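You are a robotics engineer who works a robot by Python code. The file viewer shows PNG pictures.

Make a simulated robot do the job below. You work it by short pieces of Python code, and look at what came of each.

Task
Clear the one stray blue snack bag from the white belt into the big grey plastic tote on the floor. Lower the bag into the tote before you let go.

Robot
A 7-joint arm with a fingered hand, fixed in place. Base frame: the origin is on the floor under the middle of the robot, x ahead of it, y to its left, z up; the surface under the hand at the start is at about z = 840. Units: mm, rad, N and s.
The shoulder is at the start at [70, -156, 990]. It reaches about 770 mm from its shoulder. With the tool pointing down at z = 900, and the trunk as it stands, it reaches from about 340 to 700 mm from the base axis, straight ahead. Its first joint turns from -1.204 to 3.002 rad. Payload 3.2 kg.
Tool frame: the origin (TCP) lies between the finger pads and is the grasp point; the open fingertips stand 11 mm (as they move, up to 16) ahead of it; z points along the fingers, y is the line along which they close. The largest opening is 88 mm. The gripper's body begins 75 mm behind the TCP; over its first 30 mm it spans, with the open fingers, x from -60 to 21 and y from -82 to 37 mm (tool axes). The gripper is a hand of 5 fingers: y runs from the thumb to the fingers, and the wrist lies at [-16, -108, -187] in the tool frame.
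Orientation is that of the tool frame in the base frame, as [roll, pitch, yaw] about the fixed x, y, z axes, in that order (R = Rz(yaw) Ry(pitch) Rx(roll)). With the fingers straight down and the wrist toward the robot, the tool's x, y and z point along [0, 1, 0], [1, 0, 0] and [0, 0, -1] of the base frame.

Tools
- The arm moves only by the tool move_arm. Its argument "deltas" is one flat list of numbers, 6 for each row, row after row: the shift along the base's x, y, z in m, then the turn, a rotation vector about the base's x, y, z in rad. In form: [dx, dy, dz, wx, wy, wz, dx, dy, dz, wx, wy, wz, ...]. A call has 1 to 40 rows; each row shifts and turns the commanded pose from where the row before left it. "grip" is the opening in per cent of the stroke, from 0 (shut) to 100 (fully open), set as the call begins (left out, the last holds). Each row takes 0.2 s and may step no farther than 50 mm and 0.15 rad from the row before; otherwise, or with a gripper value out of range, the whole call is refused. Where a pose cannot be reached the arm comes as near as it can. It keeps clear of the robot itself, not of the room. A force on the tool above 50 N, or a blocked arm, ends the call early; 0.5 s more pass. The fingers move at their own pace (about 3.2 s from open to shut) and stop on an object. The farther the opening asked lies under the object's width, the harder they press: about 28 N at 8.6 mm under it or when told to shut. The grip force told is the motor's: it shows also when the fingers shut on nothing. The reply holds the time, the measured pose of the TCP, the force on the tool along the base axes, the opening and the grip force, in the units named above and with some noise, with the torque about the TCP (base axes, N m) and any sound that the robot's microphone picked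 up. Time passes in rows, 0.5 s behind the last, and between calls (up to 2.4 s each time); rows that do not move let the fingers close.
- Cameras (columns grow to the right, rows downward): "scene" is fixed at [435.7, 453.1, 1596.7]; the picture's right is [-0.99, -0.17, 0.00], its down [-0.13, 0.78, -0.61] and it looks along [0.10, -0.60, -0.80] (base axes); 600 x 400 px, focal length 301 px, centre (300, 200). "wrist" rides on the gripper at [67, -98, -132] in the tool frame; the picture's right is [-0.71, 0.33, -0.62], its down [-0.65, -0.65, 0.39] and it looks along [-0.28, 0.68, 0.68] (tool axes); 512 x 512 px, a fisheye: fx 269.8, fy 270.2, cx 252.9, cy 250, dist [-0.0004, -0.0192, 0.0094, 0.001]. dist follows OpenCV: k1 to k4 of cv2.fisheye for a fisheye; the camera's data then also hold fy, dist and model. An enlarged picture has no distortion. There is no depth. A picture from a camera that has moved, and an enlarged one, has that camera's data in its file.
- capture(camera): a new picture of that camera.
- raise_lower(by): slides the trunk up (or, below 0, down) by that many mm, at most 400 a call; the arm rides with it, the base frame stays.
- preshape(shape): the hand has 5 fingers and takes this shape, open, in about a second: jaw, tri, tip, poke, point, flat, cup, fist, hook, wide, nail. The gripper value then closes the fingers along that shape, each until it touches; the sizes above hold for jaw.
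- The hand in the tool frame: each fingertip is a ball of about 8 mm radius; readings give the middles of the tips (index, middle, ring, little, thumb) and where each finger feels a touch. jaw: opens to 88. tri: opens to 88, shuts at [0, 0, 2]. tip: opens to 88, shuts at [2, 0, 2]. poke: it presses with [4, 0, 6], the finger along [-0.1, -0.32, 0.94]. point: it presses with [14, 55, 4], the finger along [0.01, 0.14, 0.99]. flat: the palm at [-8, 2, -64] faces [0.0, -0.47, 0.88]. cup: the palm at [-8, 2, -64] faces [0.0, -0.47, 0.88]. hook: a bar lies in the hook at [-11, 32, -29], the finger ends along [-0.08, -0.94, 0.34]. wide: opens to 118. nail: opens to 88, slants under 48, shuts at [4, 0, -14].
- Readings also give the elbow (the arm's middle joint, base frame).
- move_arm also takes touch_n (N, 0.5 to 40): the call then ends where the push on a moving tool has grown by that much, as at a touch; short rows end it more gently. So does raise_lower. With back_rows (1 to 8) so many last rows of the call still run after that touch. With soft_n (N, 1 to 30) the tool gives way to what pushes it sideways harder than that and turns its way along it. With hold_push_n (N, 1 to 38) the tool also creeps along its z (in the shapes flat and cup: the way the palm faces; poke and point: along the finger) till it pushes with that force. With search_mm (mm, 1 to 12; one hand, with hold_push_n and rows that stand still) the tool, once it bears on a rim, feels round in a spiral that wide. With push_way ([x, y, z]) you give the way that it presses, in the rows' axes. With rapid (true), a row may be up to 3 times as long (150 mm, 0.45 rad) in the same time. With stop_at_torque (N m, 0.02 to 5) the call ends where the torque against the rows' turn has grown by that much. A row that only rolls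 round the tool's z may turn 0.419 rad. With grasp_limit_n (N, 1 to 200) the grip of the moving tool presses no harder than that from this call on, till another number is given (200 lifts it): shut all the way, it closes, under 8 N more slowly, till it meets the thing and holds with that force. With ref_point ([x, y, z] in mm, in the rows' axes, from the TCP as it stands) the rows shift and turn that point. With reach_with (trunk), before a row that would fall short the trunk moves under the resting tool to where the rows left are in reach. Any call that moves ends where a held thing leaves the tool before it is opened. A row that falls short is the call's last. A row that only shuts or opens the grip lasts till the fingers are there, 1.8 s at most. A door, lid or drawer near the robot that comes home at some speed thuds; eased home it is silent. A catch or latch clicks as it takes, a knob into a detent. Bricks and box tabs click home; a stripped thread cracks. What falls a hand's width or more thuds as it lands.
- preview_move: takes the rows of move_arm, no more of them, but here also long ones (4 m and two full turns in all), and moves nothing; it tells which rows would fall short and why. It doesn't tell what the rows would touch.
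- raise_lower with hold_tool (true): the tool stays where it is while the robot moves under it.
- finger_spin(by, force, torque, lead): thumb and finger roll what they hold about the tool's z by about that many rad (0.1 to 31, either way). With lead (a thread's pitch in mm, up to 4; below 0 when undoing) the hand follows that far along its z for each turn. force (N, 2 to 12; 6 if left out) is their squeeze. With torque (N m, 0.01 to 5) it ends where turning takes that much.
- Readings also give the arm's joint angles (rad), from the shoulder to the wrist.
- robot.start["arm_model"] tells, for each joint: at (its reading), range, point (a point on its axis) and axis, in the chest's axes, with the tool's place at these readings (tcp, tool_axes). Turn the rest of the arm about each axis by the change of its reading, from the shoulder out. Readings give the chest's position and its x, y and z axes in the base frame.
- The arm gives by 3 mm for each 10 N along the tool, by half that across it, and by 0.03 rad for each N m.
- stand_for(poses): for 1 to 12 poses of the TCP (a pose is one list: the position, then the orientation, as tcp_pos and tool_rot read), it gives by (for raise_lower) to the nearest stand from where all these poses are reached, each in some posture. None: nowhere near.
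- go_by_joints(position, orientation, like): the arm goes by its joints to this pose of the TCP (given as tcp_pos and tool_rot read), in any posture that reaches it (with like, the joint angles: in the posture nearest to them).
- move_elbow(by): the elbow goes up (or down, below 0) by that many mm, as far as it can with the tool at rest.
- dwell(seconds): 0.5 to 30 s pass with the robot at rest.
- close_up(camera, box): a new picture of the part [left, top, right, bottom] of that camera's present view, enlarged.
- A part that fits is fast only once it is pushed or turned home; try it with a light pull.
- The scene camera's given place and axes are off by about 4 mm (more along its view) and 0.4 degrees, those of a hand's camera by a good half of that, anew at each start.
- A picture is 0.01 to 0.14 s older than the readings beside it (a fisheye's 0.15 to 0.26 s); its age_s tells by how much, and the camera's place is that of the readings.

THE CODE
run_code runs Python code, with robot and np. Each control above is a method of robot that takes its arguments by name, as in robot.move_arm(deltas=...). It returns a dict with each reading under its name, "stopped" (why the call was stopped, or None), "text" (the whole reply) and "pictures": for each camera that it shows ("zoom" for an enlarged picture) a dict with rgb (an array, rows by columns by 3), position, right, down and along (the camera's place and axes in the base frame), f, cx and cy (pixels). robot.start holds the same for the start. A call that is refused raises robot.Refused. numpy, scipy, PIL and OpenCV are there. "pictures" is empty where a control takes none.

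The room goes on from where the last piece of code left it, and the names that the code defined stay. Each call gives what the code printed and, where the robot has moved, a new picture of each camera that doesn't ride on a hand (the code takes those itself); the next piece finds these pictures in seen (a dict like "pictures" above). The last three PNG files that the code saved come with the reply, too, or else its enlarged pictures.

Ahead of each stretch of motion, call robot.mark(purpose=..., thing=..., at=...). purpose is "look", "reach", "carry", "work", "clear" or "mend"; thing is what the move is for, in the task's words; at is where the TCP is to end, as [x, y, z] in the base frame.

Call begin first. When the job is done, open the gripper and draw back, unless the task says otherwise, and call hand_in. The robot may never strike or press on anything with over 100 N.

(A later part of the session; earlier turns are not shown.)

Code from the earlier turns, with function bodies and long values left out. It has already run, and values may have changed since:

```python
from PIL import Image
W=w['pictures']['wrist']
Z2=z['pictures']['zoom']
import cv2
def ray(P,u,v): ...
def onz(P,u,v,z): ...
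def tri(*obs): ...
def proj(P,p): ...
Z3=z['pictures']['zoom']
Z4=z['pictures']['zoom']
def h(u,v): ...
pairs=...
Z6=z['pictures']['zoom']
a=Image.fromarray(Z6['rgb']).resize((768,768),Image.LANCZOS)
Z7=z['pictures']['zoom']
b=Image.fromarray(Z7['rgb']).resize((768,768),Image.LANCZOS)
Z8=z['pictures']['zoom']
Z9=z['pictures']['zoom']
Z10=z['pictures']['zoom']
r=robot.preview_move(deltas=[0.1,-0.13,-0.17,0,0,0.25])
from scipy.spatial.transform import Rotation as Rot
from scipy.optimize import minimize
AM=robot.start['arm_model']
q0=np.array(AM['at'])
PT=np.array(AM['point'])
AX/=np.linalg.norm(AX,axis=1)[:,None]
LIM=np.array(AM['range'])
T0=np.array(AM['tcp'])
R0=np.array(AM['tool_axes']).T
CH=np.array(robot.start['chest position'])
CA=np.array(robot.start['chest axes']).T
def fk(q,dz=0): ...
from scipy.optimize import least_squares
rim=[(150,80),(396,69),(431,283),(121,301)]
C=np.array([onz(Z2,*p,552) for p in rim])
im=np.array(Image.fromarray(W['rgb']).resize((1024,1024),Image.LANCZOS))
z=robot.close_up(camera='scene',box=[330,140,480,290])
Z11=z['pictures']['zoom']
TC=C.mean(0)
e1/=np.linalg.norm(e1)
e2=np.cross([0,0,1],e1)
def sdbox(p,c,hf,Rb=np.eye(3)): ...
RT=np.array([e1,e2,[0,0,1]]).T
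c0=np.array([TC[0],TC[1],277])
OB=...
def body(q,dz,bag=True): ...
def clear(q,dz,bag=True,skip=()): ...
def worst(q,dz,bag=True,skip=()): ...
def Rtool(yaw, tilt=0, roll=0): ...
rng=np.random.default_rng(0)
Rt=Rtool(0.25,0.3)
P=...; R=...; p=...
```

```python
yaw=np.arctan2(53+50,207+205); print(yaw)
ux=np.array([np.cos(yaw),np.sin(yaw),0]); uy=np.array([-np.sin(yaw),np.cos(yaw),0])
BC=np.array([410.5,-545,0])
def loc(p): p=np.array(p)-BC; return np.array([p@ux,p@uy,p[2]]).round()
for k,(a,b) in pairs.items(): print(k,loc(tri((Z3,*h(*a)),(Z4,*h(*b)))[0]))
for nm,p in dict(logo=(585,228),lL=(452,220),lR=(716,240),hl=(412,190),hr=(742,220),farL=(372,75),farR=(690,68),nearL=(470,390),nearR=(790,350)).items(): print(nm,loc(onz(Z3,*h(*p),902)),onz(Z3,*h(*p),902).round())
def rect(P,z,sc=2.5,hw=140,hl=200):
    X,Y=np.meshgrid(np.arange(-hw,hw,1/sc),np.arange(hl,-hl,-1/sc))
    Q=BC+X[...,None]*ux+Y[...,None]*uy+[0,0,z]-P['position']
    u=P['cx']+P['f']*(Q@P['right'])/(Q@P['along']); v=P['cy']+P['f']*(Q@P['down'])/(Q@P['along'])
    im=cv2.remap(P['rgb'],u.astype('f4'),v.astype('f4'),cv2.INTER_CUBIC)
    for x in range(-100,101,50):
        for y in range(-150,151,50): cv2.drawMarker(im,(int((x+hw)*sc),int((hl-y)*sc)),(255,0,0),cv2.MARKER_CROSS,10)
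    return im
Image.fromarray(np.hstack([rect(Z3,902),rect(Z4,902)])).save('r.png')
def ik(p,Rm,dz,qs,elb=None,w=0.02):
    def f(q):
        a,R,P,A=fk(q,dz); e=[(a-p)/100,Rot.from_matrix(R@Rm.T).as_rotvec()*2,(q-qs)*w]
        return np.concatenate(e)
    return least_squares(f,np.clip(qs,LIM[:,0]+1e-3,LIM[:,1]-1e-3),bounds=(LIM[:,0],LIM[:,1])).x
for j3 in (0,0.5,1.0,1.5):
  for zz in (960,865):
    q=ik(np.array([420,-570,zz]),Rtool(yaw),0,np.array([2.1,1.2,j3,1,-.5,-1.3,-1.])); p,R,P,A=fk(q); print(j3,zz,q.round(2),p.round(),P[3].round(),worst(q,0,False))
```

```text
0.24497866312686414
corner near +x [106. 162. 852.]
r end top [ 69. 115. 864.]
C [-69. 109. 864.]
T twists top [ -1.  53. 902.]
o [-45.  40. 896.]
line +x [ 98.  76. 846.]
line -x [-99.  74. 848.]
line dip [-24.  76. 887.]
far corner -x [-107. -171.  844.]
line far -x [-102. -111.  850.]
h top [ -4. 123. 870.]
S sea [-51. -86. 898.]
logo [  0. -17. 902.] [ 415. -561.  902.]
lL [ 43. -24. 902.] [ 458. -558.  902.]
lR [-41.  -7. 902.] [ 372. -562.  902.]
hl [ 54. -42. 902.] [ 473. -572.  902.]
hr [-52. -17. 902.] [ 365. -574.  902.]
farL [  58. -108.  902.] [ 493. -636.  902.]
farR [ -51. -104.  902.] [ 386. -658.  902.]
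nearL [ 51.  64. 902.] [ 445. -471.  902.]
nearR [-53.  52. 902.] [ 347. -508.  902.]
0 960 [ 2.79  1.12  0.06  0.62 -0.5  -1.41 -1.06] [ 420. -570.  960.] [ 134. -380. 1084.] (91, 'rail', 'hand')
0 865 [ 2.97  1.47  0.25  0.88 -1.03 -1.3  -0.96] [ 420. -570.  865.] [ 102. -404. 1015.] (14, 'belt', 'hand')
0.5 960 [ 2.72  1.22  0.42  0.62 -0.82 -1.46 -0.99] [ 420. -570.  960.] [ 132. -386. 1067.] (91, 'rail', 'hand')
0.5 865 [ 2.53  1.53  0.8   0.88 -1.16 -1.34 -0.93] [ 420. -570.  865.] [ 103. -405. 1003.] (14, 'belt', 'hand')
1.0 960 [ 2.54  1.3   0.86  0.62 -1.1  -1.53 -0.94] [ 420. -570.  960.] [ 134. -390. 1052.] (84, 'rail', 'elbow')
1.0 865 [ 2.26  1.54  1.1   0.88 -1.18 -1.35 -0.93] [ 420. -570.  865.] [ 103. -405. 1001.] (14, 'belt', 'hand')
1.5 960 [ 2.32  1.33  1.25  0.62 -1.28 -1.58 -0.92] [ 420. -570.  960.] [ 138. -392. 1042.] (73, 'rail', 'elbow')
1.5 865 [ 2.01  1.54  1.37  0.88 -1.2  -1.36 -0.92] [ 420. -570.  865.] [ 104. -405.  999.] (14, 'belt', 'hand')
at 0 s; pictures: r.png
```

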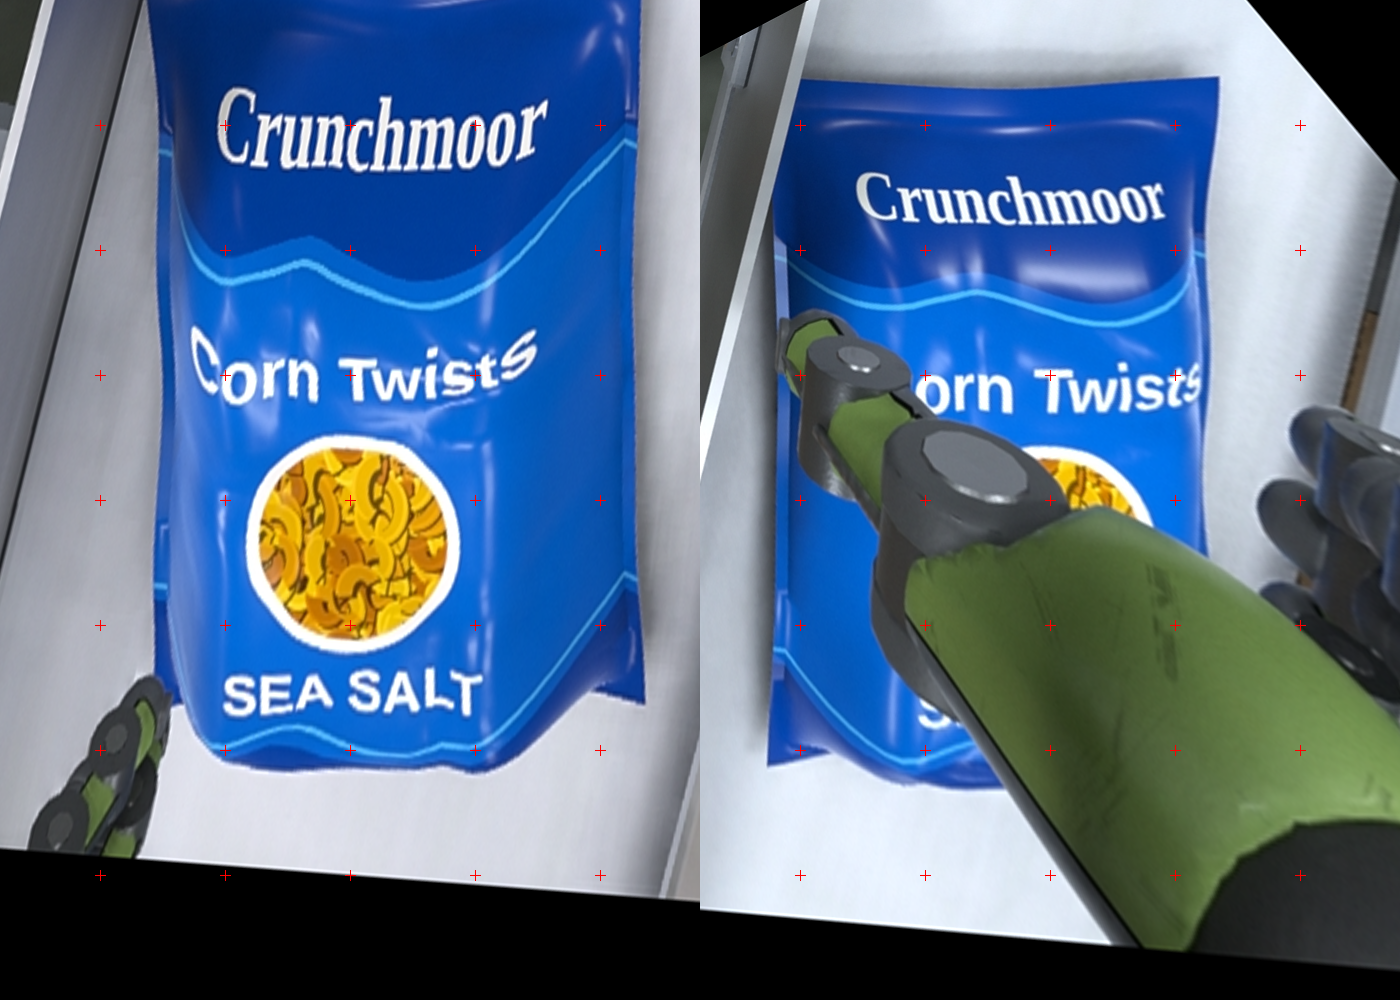

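```python
def show(r):
    print({k:r[k] for k in ('stopped','time','tcp_pos','tool_rot','contact_force','ft_torque','grip_width','gripper_force') if k in r})
    for k in r:
        if k not in ('stopped','time','tcp_pos','tool_rot','contact_force','ft_torque','grip_width','gripper_force','text','pictures','chest axes'): print('  ',k,r[k])
def pose(r): return np.array(r['tcp_pos'],float),Rot.from_euler('xyz',r['tool_rot']).as_matrix()
def rows_from(ps,Rs):
    out=[]
    for i in range(1,len(ps)): out+=list((ps[i]-ps[i-1])/1000)+list(Rot.from_matrix(Rs[i]@Rs[i-1].T).as_rotvec())
    return [float(x) for x in out]
def bez(ctrl,s):
    c=np.array(ctrl,float)
    while len(c)>1: c=c[:-1]*(1-s)+c[1:]*s
    return c[0]
def path(ctrl,Ra,Rb,n):
    t=np.linspace(0,1,n+1); s=t*t*(3-2*t)
    d=np.array([bez(ctrl,x) for x in np.linspace(0,1,200)]); L=np.r_[0,np.cumsum(np.linalg.norm(np.diff(d,axis=0),axis=1))]
    ps=np.array([[np.interp(x*L[-1],L,d[:,k]) for k in range(3)] for x in s])
    rv=Rot.from_matrix(Rb@Ra.T).as_rotvec()
    return ps,[Rot.from_rotvec(rv*x).as_matrix()@Ra for x in s]
G=BC+1*ux-20*uy
robot.mark(purpose='reach',thing='blue snack bag',at=[float(G[0]),float(G[1]),865.])
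r=robot.preshape(shape='wide'); show(r)
p,R=pose(r)
ps,Rs=path([p,G+[0,0,985],G+[0,0,935]],R,Rtool(yaw),9)
print(robot.preview_move(deltas=rows_from(ps,Rs))['text'])
r=robot.move_arm(deltas=rows_from(ps,Rs),grip=100); show(r)
W2=robot.capture(camera='wrist')['pictures']['wrist']
Image.fromarray(W2['rgb']).resize((1024,1024),Image.LANCZOS).save('w.png')
Za=robot.close_up(camera='scene',box=[295,70,415,150])['pictures']['zoom']
Image.fromarray(Za['rgb']).resize((1200,800),Image.LANCZOS).save('za.png')
Zb=robot.close_up(camera='wrist',box=[90,130,410,450])['pictures']['zoom']
Image.fromarray(np.hstack([rect(Z3,902),rect(Zb,902)])).save('r.png')
```

```text
{'stopped': None, 'time': 0.9, 'tcp_pos': [316.0, -443.4, 1040.7], 'tool_rot': [3.141, -0.001, 1.571], 'contact_force': [-0.6, -0.1, 0.1], 'ft_torque': [0.01, -0.01, 0.01], 'grip_width': 116.8, 'gripper_force': 0.0}
   shape wide
   fingertips [[9.0, 63.6, -11.8], [-10.4, 65.8, -6.3], [-28.7, 64.5, -8.6], [-47.8, 58.9, -28.8], [-0.1, -67.1, -4.1]]
   joint angles [2.194, 1.791, 1.92, 1.693, -1.525, -1.894, -0.089]
   elbow [40.6, -404.7, 980.3]
   trunk travel left (down, up) [-615.0, 225.0]
   chest position [-0.5, -3.3, 989.4]
every row is in reach
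fingertips at the last pose, as now bent (base frame): [[477.0, -538.0, 947.0], [483.0, -557.0, 942.0], [485.0, -575.0, 945.0], [485.0, -596.0, 965.0], [351.0, -579.0, 940.0]]
{'stopped': None, 'time': 3.9, 'tcp_pos': [416.5, -563.6, 937.1], 'tool_rot': [-3.136, -0.003, 1.818], 'contact_force': [-0.3, -0.3, 0.3], 'ft_torque': [-0.01, 0.03, -0.03], 'grip_width': 118.1, 'gripper_force': 0.1}
   shape wide
   fingertips [[8.6, 64.3, -10.8], [-10.7, 66.9, -5.2], [-28.6, 67.1, -11.8], [-48.8, 59.8, -31.1], [-1.1, -68.3, -4.0]]
   joint angles [2.002, 1.457, 1.663, 0.813, -1.398, -1.569, -0.85]
   elbow [118.2, -400.6, 1017.3]
   joints allow a turn about the tool's z of [2.618, -0.175]
   trunk travel left (down, up) [-615.0, 225.0]
   chest position [-0.1, -3.5, 989.4]
at 4 s; pictures: scene, w.png, za.png, r.png
```

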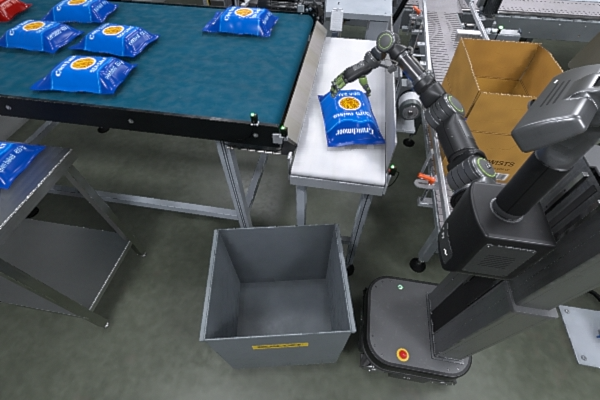

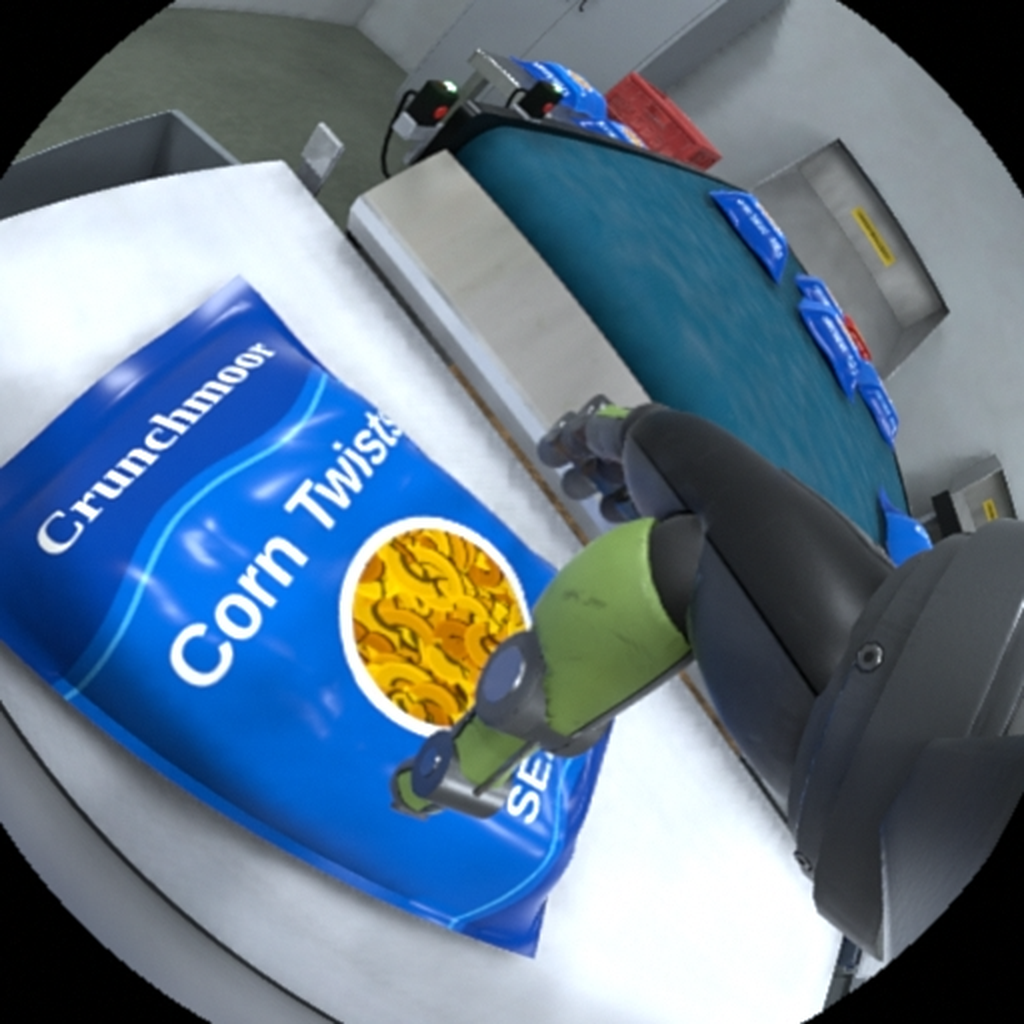

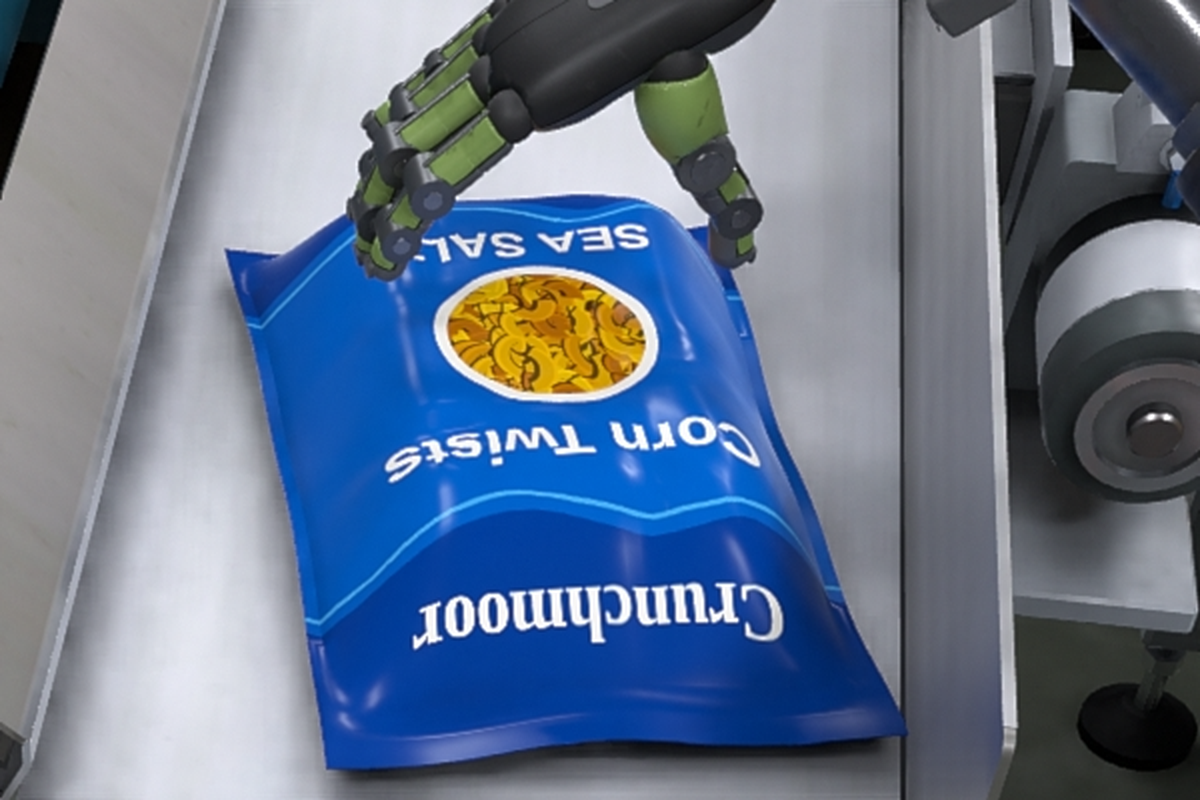

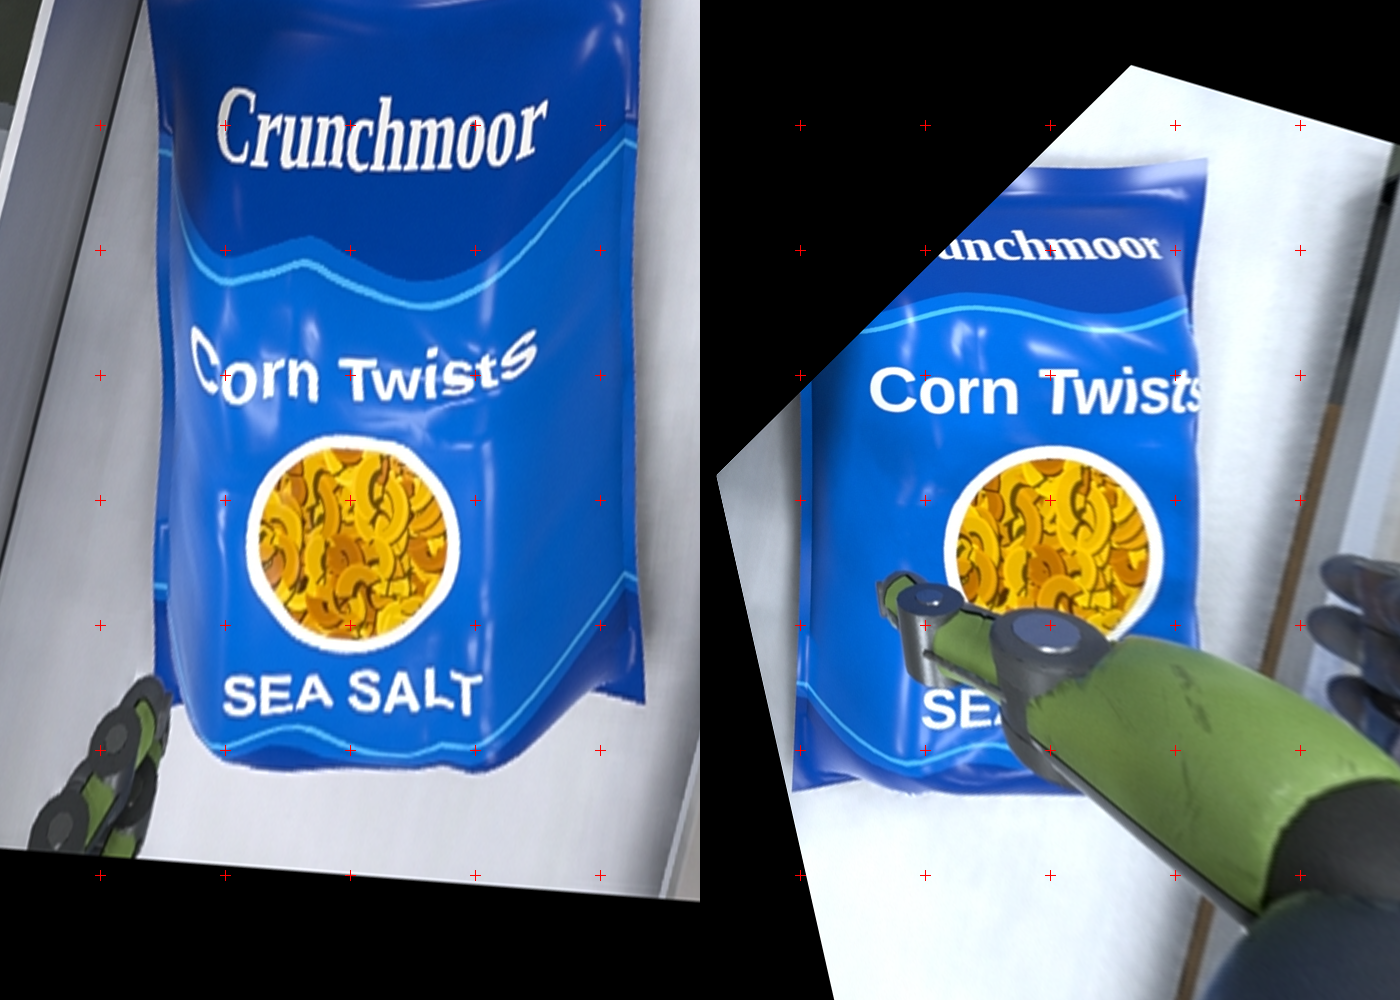

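```python
def look(box=[295,70,415,150]):
    global W2,Za
    W2=robot.capture(camera='wrist')['pictures']['wrist']
    Image.fromarray(W2['rgb']).resize((1024,1024),Image.LANCZOS).save('w.png')
    Za=robot.close_up(camera='scene',box=box)['pictures']['zoom']
    Image.fromarray(Za['rgb']).resize((1200,800),Image.LANCZOS).save('za.png')
d=[]
for i,dz in enumerate([15,15,10,8,6,6,5,5]):
    s=ux*1.0 if i<2 else np.zeros(3)
    d+=[s[0]/1000,s[1]/1000,-dz/1000,0,0,0]
r=robot.move_arm(deltas=d,touch_n=9); show(r); look()
```

```text
{'stopped': "stopped in row 8: the force on the tool changed by as much as was asked; the commanded pose now lies on the row's line, as far along as the tool got", 'time': 7.2, 'tcp_pos': [419.1, -563.5, 879.8], 'tool_rot': [3.138, -0.001, 1.819], 'contact_force': [0.1, -0.3, 2.7], 'ft_torque': [-0.02, 0.03, 0.1], 'grip_width': 117.5, 'gripper_force': 0.1}
   shape wide
   fingertips [[8.6, 64.3, -10.8], [-10.7, 66.9, -5.2], [-28.0, 66.3, -9.8], [-48.8, 59.8, -31.1], [-0.8, -68.5, -4.0]]
   joint angles [1.895, 1.56, 1.553, 0.937, -1.257, -1.398, -0.876]
   elbow [98.2, -403.7, 1000.1]
   joints allow a turn about the tool's z of [2.793, -0.175]
   trunk travel left (down, up) [-615.0, 225.0]
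   chest position [-0.6, -3.2, 989.3]
   stopped in row 8 the force on the tool changed by as much as was asked; the commanded pose now lies on the row's line, as far along as the tool got
at 7 s; pictures: scene, w.png, za.png
```

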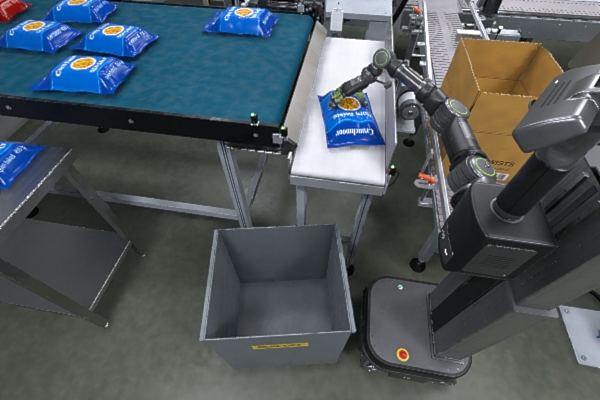

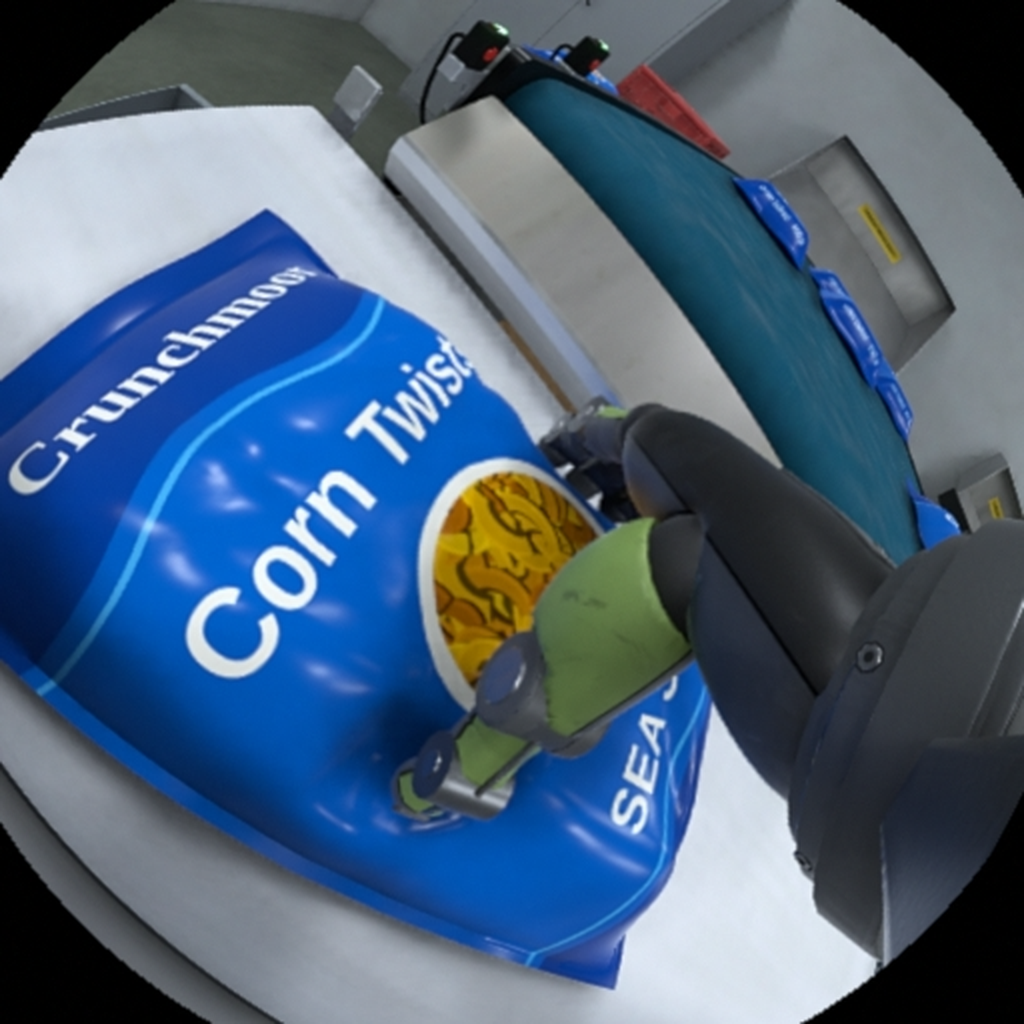

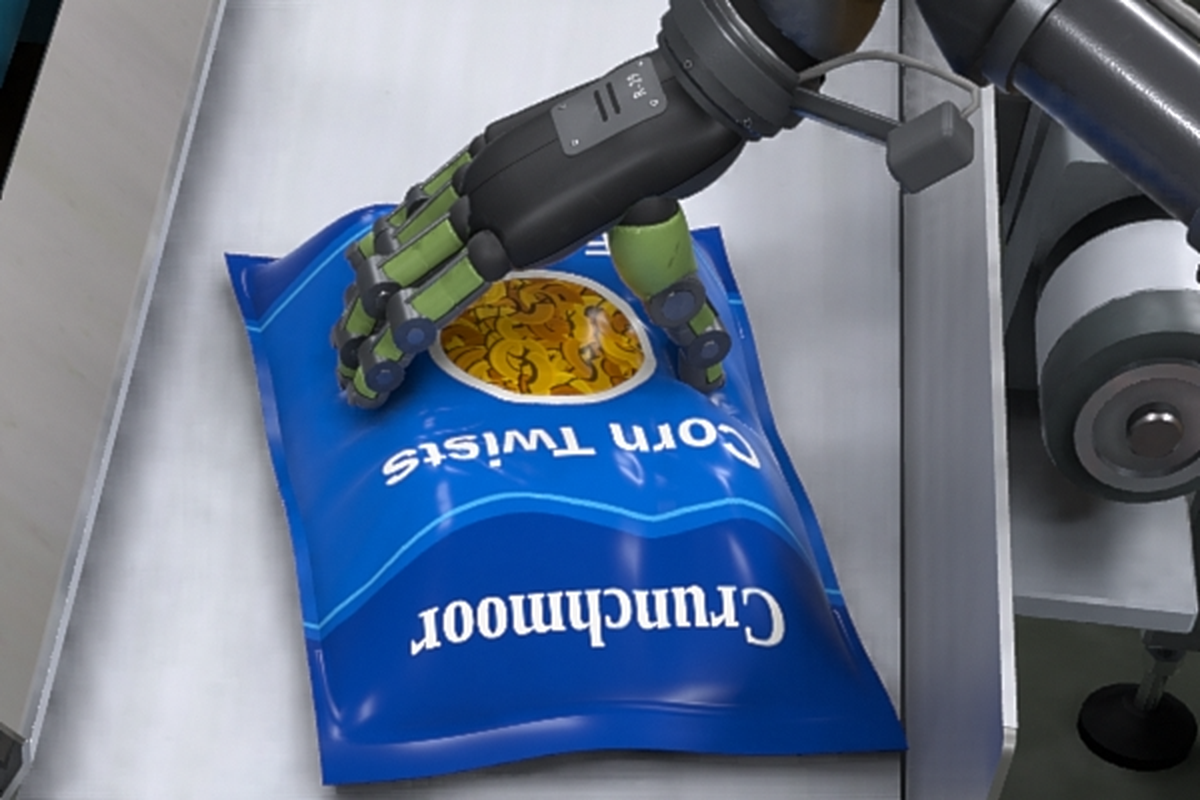

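```python
r=robot.move_arm(deltas=[0,0,-0.010,0,0,0]+[0]*6*11,grip=0,grasp_limit_n=20); show(r); look()
```

```text
{'stopped': None, 'time': 10.4, 'tcp_pos': [420.6, -562.4, 875.1], 'tool_rot': [3.13, 0.006, 1.823], 'contact_force': [2.3, 0.0, 10.7], 'ft_torque': [-0.15, -0.03, 0.22], 'grip_width': 97.5, 'gripper_force': 17.6}
   mean force [2.32, -0.56, 10.82]
   shape wide
   fingertips [[8.3, 51.3, -2.0], [-10.0, 45.5, 3.6], [-26.9, 42.5, 0.3], [-44.4, 33.1, -13.7], [-2.5, -65.8, -4.2]]
   joint angles [1.883, 1.571, 1.538, 0.948, -1.232, -1.372, -0.89]
   elbow [94.5, -404.2, 997.6]
   joints allow a turn about the tool's z of [2.793, -0.175]
   trunk travel left (down, up) [-615.0, 225.0]
   chest position [0.4, -1.0, 990.2]
at 12 s; pictures: scene, w.png, za.png
```

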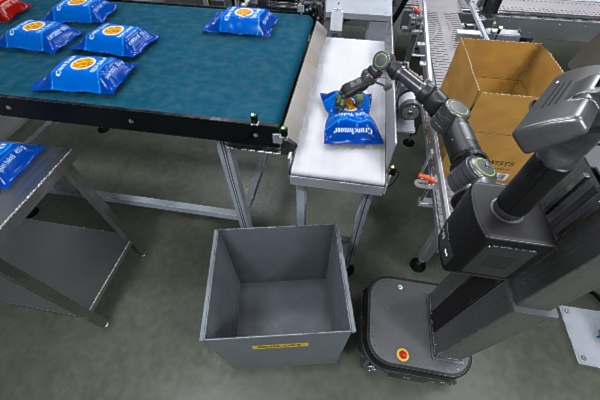

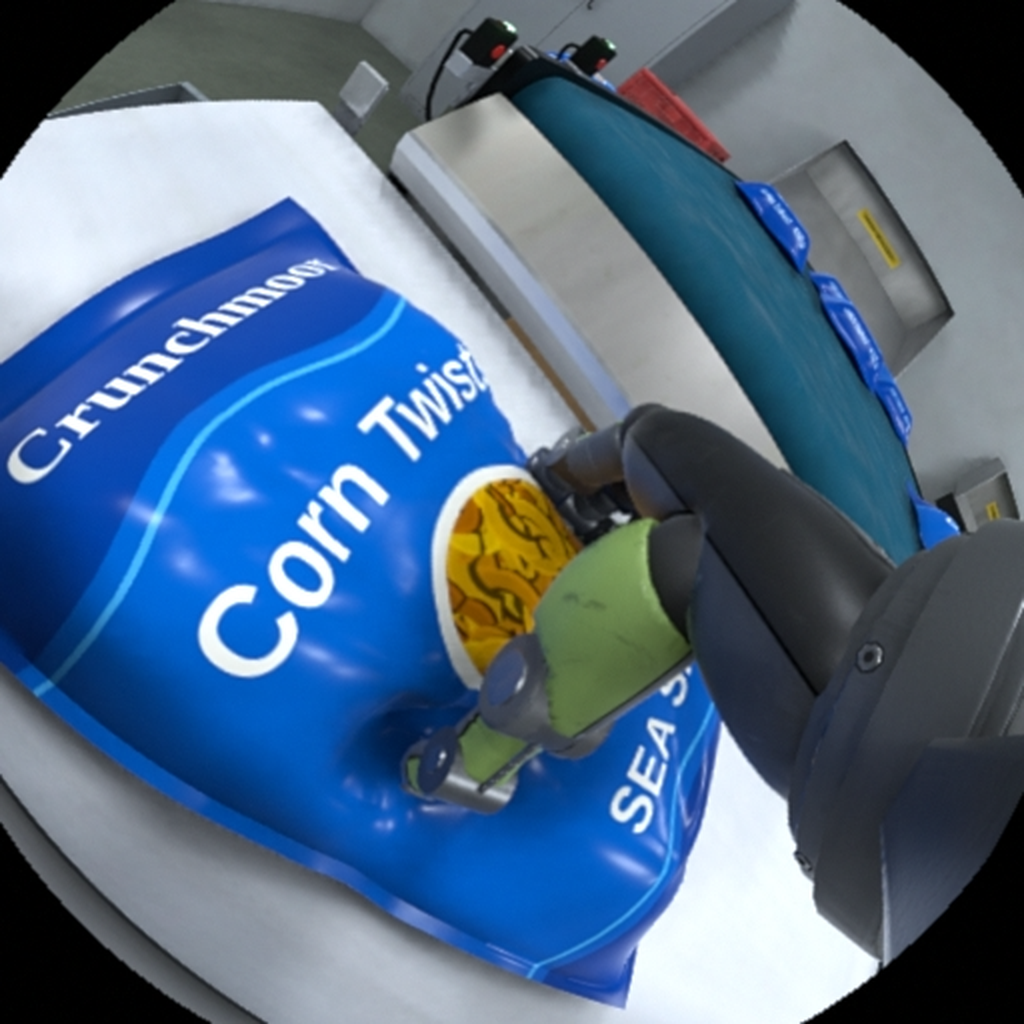

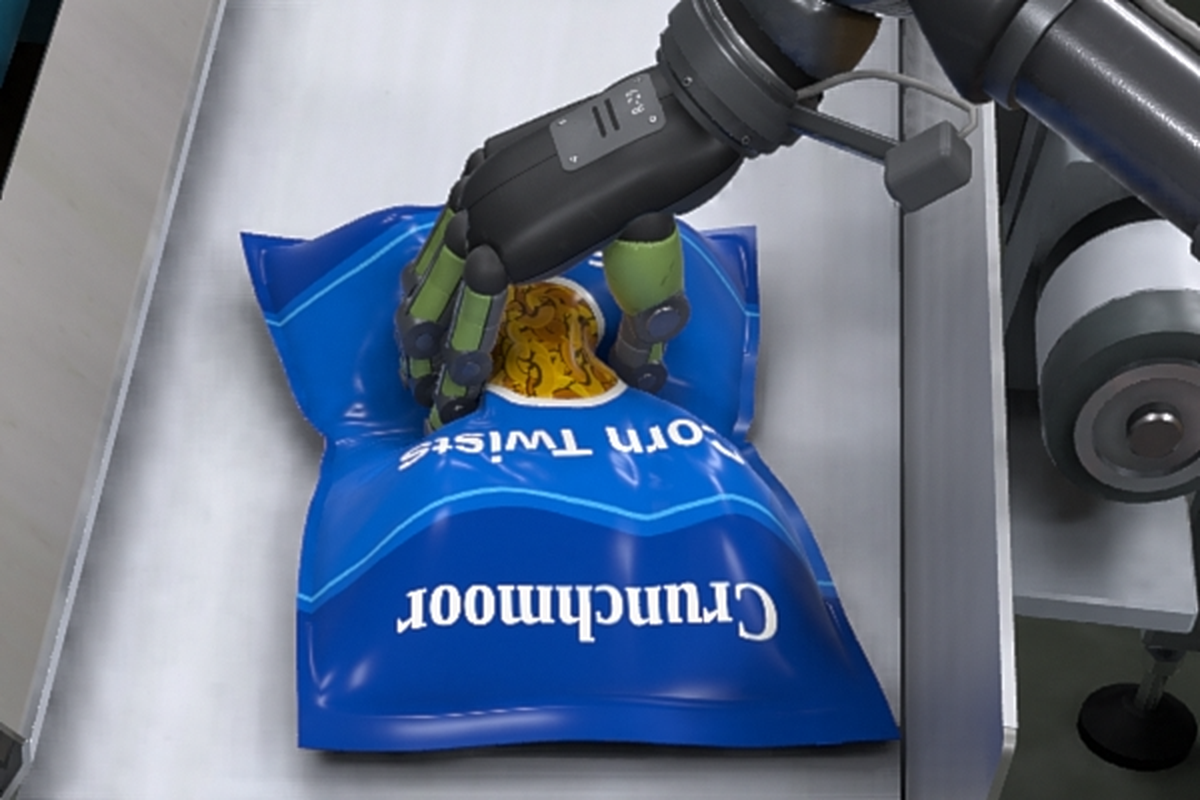

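```python
c=robot.capture(camera='wrist'); print(c['text']); look()
```

```text
taken
at 16 s; pictures: w.png, za.png
```

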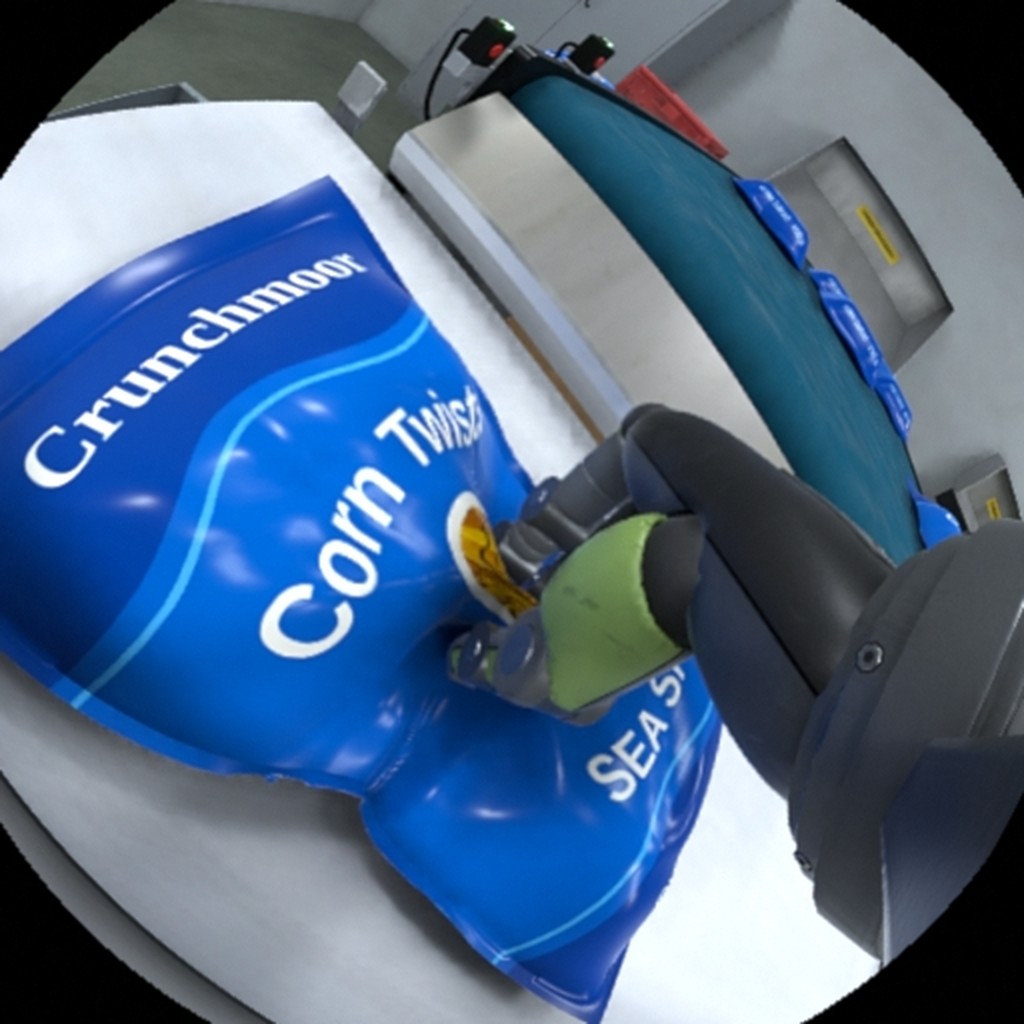

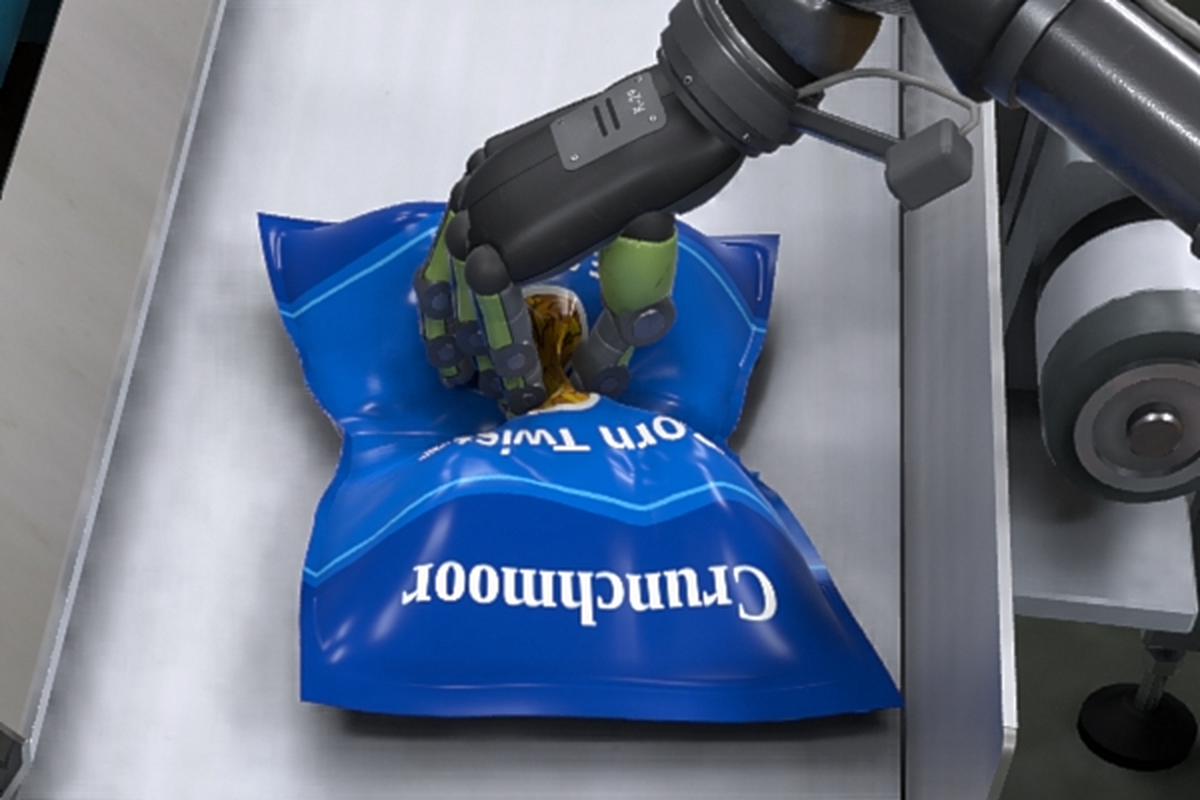

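```python
robot.mark(purpose='carry',thing='blue snack bag',at=[540.,-10.,255.])
pc=np.array([418.5,-563.7,869.5]); Rc=Rtool(yaw)
P1=np.array([440,-525,985.])
ps,Rs=path([pc,pc+[10,0,85],P1],Rc,Rc,8)
print(robot.preview_move(deltas=rows_from(ps,Rs))['text'])
r=robot.move_arm(deltas=rows_from(ps,Rs)); show(r); look([270,40,435,150])
```

```text
every row is in reach
fingertips at the last pose, as now bent (base frame): [[438.0, -517.0, 986.0], [445.0, -534.0, 980.0], [469.0, -544.0, 983.0], [475.0, -560.0, 996.0], [419.0, -531.0, 982.0]]
{'stopped': None, 'time': 18.6, 'tcp_pos': [441.2, -524.6, 984.2], 'tool_rot': [3.139, -0.002, 1.816], 'contact_force': [-0.8, -0.2, -4.9], 'ft_torque': [-0.03, -0.08, -0.03], 'grip_width': 4.9, 'gripper_force': 20.1}
   shape wide
   fingertips [[4.5, 0.5, -2.2], [-7.8, 4.4, 5.3], [-27.7, 22.7, 1.1], [-43.3, 26.6, -12.5], [-3.2, -17.2, 1.7]]
   joint angles [2.124, 1.388, 1.632, 0.89, -1.442, -1.616, -0.693]
   elbow [129.0, -394.1, 1026.4]
   joints allow a turn about the tool's z of [2.618, -0.175]
   trunk travel left (down, up) [-615.0, 225.0]
   chest position [1.2, -2.8, 989.3]
at 20 s; pictures: scene, w.png, za.png
```

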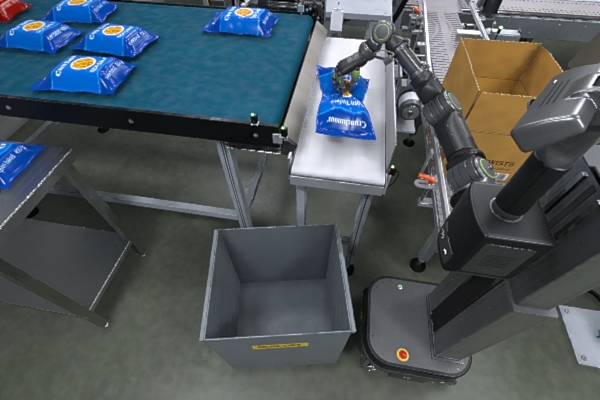

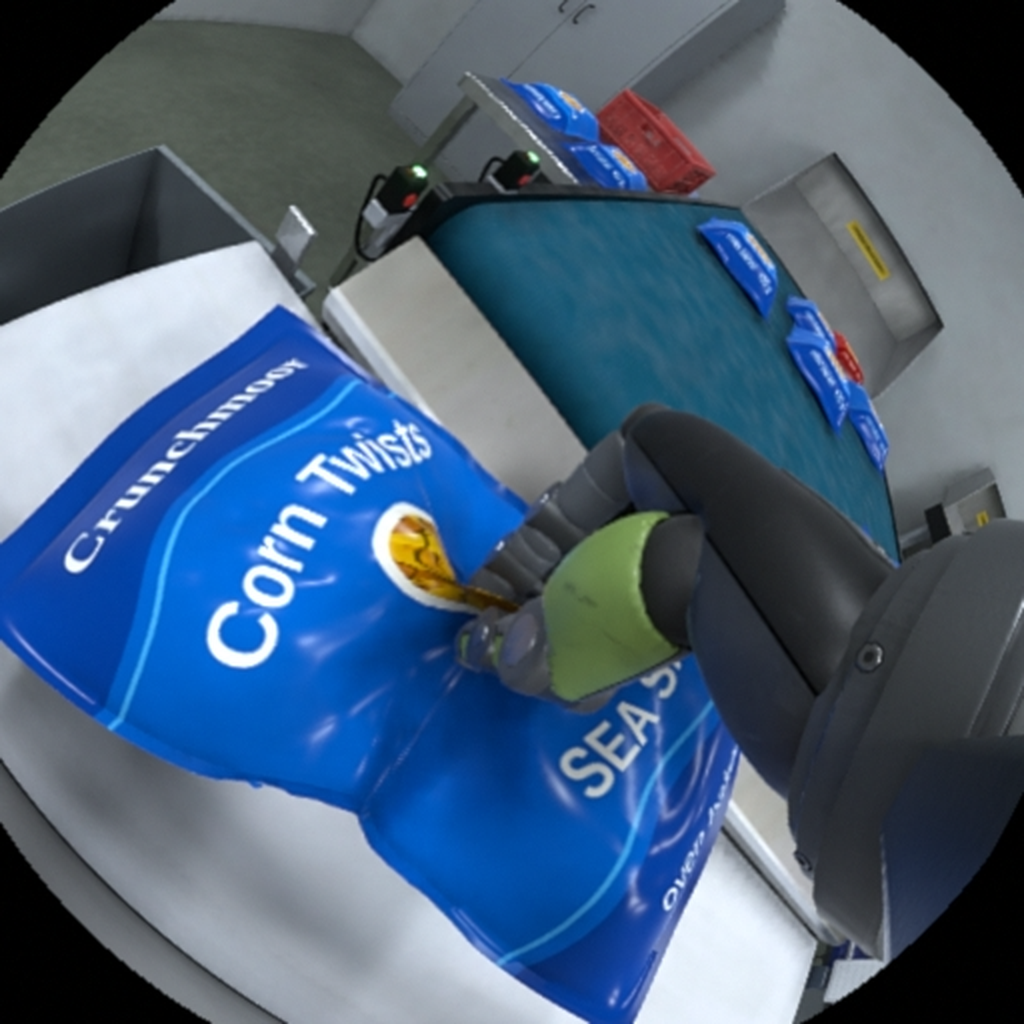

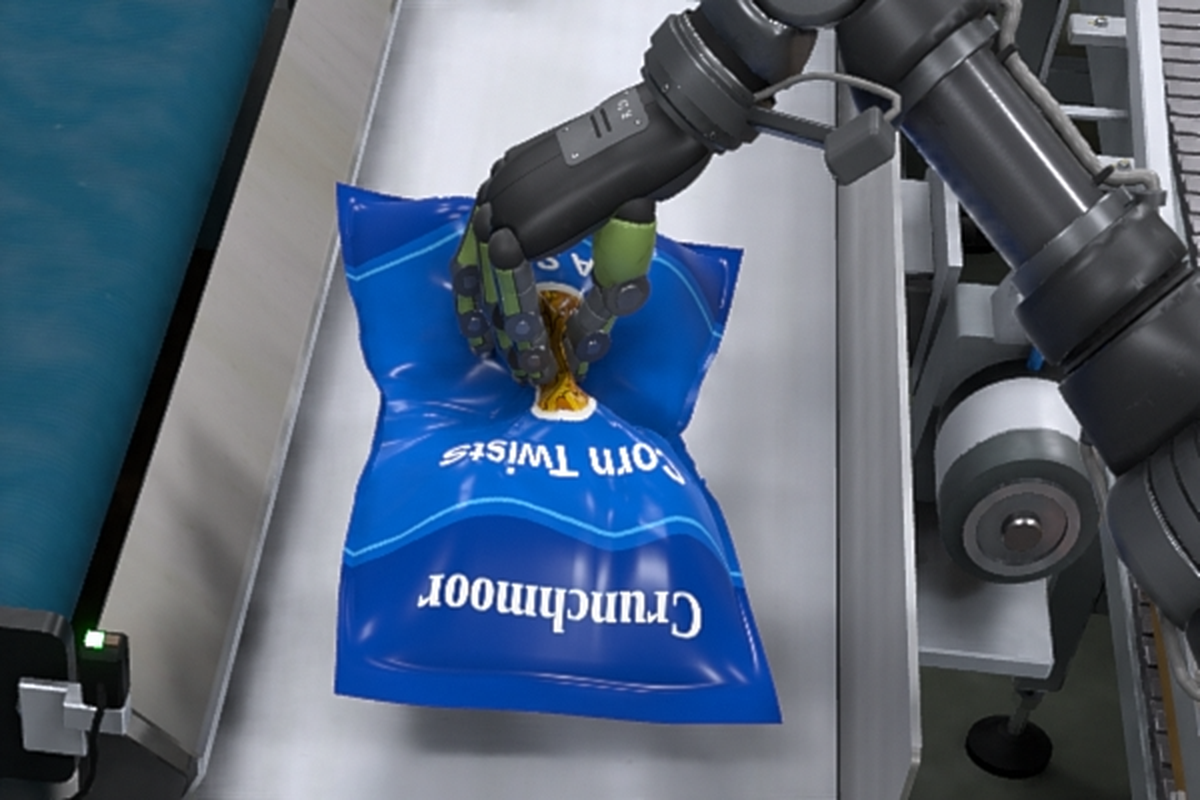

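```python
p,R=pose(r); qn=np.array(r['joint angles'])
for nm,a,b in [('near+x',(335,693),(280,305)),('line-x',(740,582),(112,728)),('waist',(680,435),(358,815)),('farline-x',(722,335),(503,965))]:
    x,e=tri((Za,*h(*a)),(W2,*h(*b))); print(nm,x,e,(R.T@(x-p)).round())
for a,zz in [((335,693),925),((782,723),925),((742,249),975),((337,183),975)]:
    x=onz(Za,*h(*a),zz); print(x.round(),(R.T@(x-p)).round())
print('reflector',tri((Z10,*h(246,468)),(W2,*h(294,205))))
OB['refl']=(np.array([590,-268,860]),[10,22,40],np.eye(3))
def sweep(qa,qb,dza,dzb,n=10):
    for s in np.linspace(0,1,n+1):
        q=qa+(qb-qa)*s; dz=dza+(dzb-dza)*s; p,R,P,A=fk(q,dz)
        print(round(s,2),p.round(),'elb',P[3].round(),'rot',Rot.from_matrix(R@Rtool(0).T).as_rotvec().round(2),worst(q,dz),worst(q,dz,False))
qe=ik(np.array([540,-8,255.]),Rtool(0.22,0.38),-305,np.array([1.69,-0.24,0.1,1.0,-0.12,-0.48,0.1]))
qm=ik(np.array([560,10,900.]),Rtool(0.22,0.05),0,np.array([2.4,-0.1,0.45,1.2,-0.4,-1.0,0.1]))
print(qm.round(2),qe.round(2))
sweep(qn,qm,0,0); print(); sweep(qm,qe,0,0); print(); sweep(qe,qe,0,-305,6)
```

```text
near+x [ 514.4 -351.5  903.7] [3.3, 3.3] [150. 113.  81.]
line-x [ 326.9 -476.5  899.6] [1.8, 1.8] [ 74. -99.  84.]
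waist [ 368.  -556.1  927.4] [1.7, 1.7] [-13. -79.  57.]
farline-x [ 351.9 -645.   933.1] [3.9, 3.9] [ -95. -116.   51.]
[ 515. -330.  925.] [171. 119.  60.]
[ 311. -344.  925.] [207. -82.  59.]
[ 346. -654.  975.] [-103. -124.    9.]
[ 565. -684.  975.] [-185.   81.    9.]
reflector (array([ 589.2, -264.4,  893.1]), [5.0, 5.0])
[ 2.67 -0.04  0.37  1.57 -0.35 -0.54  0.33] [ 1.69 -0.25  0.07  1.01 -0.12 -0.41  0.14]
0.0 [ 439. -524.  987.] elb [ 131. -396. 1029.] rot [-0.   -0.    0.24] (19, 'rail', 'bag') (72, 'rail', 'elbow')
0.1 [ 505. -448. 1016.] elb [ 158. -384. 1049.] rot [-0.03 -0.06  0.34] (50, 'teal', 'bag') (61, 'rail', 'elbow')
0.2 [ 551. -362. 1037.] elb [ 181. -366. 1070.] rot [-0.03 -0.09  0.43] (62, 'rail', 'elbow') (62, 'rail', 'elbow')
0.3 [ 579. -274. 1047.] elb [ 199. -345. 1091.] rot [-0.03 -0.11  0.5 ] (73, 'rail', 'elbow') (73, 'rail', 'elbow')
0.4 [ 591. -190. 1045.] elb [ 213. -321. 1113.] rot [-0.02 -0.1   0.56] (76, 'teal', 'bag') (91, 'rail', 'elbow')
0.5 [ 590. -115. 1032.] elb [ 222. -294. 1133.] rot [-0.   -0.07  0.59] (62, 'teal', 'bag') (109, 'rail', 'upper')
0.6 [ 582.  -55. 1010.] elb [ 227. -264. 1152.] rot [ 0.01 -0.03  0.59] (63, 'teal', 'bag') (121, 'rail', 'upper')
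0.7 [571. -13. 981.] elb [ 227. -233. 1169.] rot [0.01 0.02 0.55] (83, 'refl', 'bag') (133, 'rail', 'upper')
0.8 [562.  12. 950.] elb [ 223. -202. 1182.] rot [0.01 0.05 0.47] (93, 'belt', 'bag') (146, 'rail', 'upper')
0.9 [558.  19. 921.] elb [ 216. -169. 1193.] rot [0.   0.07 0.36] (79, 'belt', 'bag') (153, 'sensor', 'upper')
1.0 [560.  10. 900.] elb [ 205. -137. 1199.] rot [-0.01  0.05  0.22] (65, 'belt', 'bag') (153, 'sensor', 'upper')

0.0 [560.  10. 900.] elb [ 205. -137. 1199.] rot [-0.01  0.05  0.22] (65, 'belt', 'bag') (153, 'sensor', 'upper')
0.1 [570.   5. 869.] elb [ 225. -132. 1184.] rot [-0.    0.09  0.21] (51, 'belt', 'bag') (153, 'sensor', 'upper')
0.2 [578.   1. 836.] elb [ 243. -128. 1168.] rot [-0.    0.13  0.19] (46, 'belt', 'bag') (153, 'belt', 'hand')
0.3 [583.  -3. 802.] elb [ 259. -123. 1149.] rot [-0.    0.16  0.19] (42, 'belt', 'bag') (145, 'belt', 'hand')
0.4 [585.  -6. 768.] elb [ 274. -119. 1129.] rot [-0.01  0.2   0.18] (40, 'belt', 'bag') (136, 'belt', 'hand')
0.5 [585.  -9. 733.] elb [ 286. -115. 1108.] rot [-0.01  0.23  0.18] (52, 'belt', 'bag') (130, 'belt', 'hand')
0.6 [582. -11. 698.] elb [ 296. -110. 1086.] rot [-0.02  0.26  0.18] (75, 'belt', 'bag') (123, 'belt', 'wrist')
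0.7 [576. -12. 663.] elb [ 303. -106. 1063.] rot [-0.02  0.29  0.18] (56, 'right', 'bag') (114, 'belt', 'wrist')
0.8 [567. -12. 628.] elb [ 309. -102. 1039.] rot [-0.03  0.32  0.19] (31, 'right', 'bag') (112, 'belt', 'wrist')
0.9 [555. -11. 594.] elb [ 311.  -97. 1016.] rot [-0.04  0.35  0.2 ] (28, 'left', 'bag') (114, 'belt', 'wrist')
1.0 [540.  -8. 560.] elb [312. -93. 992.] rot [-0.04  0.38  0.22] (21, 'left', 'bag') (115, 'rail', 'upper')

0.0 [540.  -8. 560.] elb [312. -93. 992.] rot [-0.04  0.38  0.22] (21, 'left', 'bag') (115, 'rail', 'upper')
0.17 [540.  -8. 509.] elb [312. -93. 941.] rot [-0.04  0.38  0.22] (20, 'left', 'bag') (85, 'belt', 'elbow')
0.33 [540.  -8. 458.] elb [312. -93. 890.] rot [-0.04  0.38  0.22] (20, 'left', 'bag') (53, 'belt', 'elbow')
0.5 [540.  -8. 407.] elb [312. -93. 839.] rot [-0.04  0.38  0.22] (20, 'left', 'bag') (41, 'belt', 'elbow')
0.67 [540.  -8. 357.] elb [312. -93. 788.] rot [-0.04  0.38  0.22] (20, 'left', 'bag') (41, 'belt', 'elbow')
0.83 [540.  -8. 306.] elb [312. -93. 737.] rot [-0.04  0.38  0.22] (20, 'left', 'bag') (44, 'belt', 'upper')
1.0 [540.  -8. 255.] elb [312. -93. 687.] rot [-0.04  0.38  0.22] (20, 'left', 'bag') (23, 'near', 'fore2')
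at 20 s; pictures: none, as the robot has not moved
```

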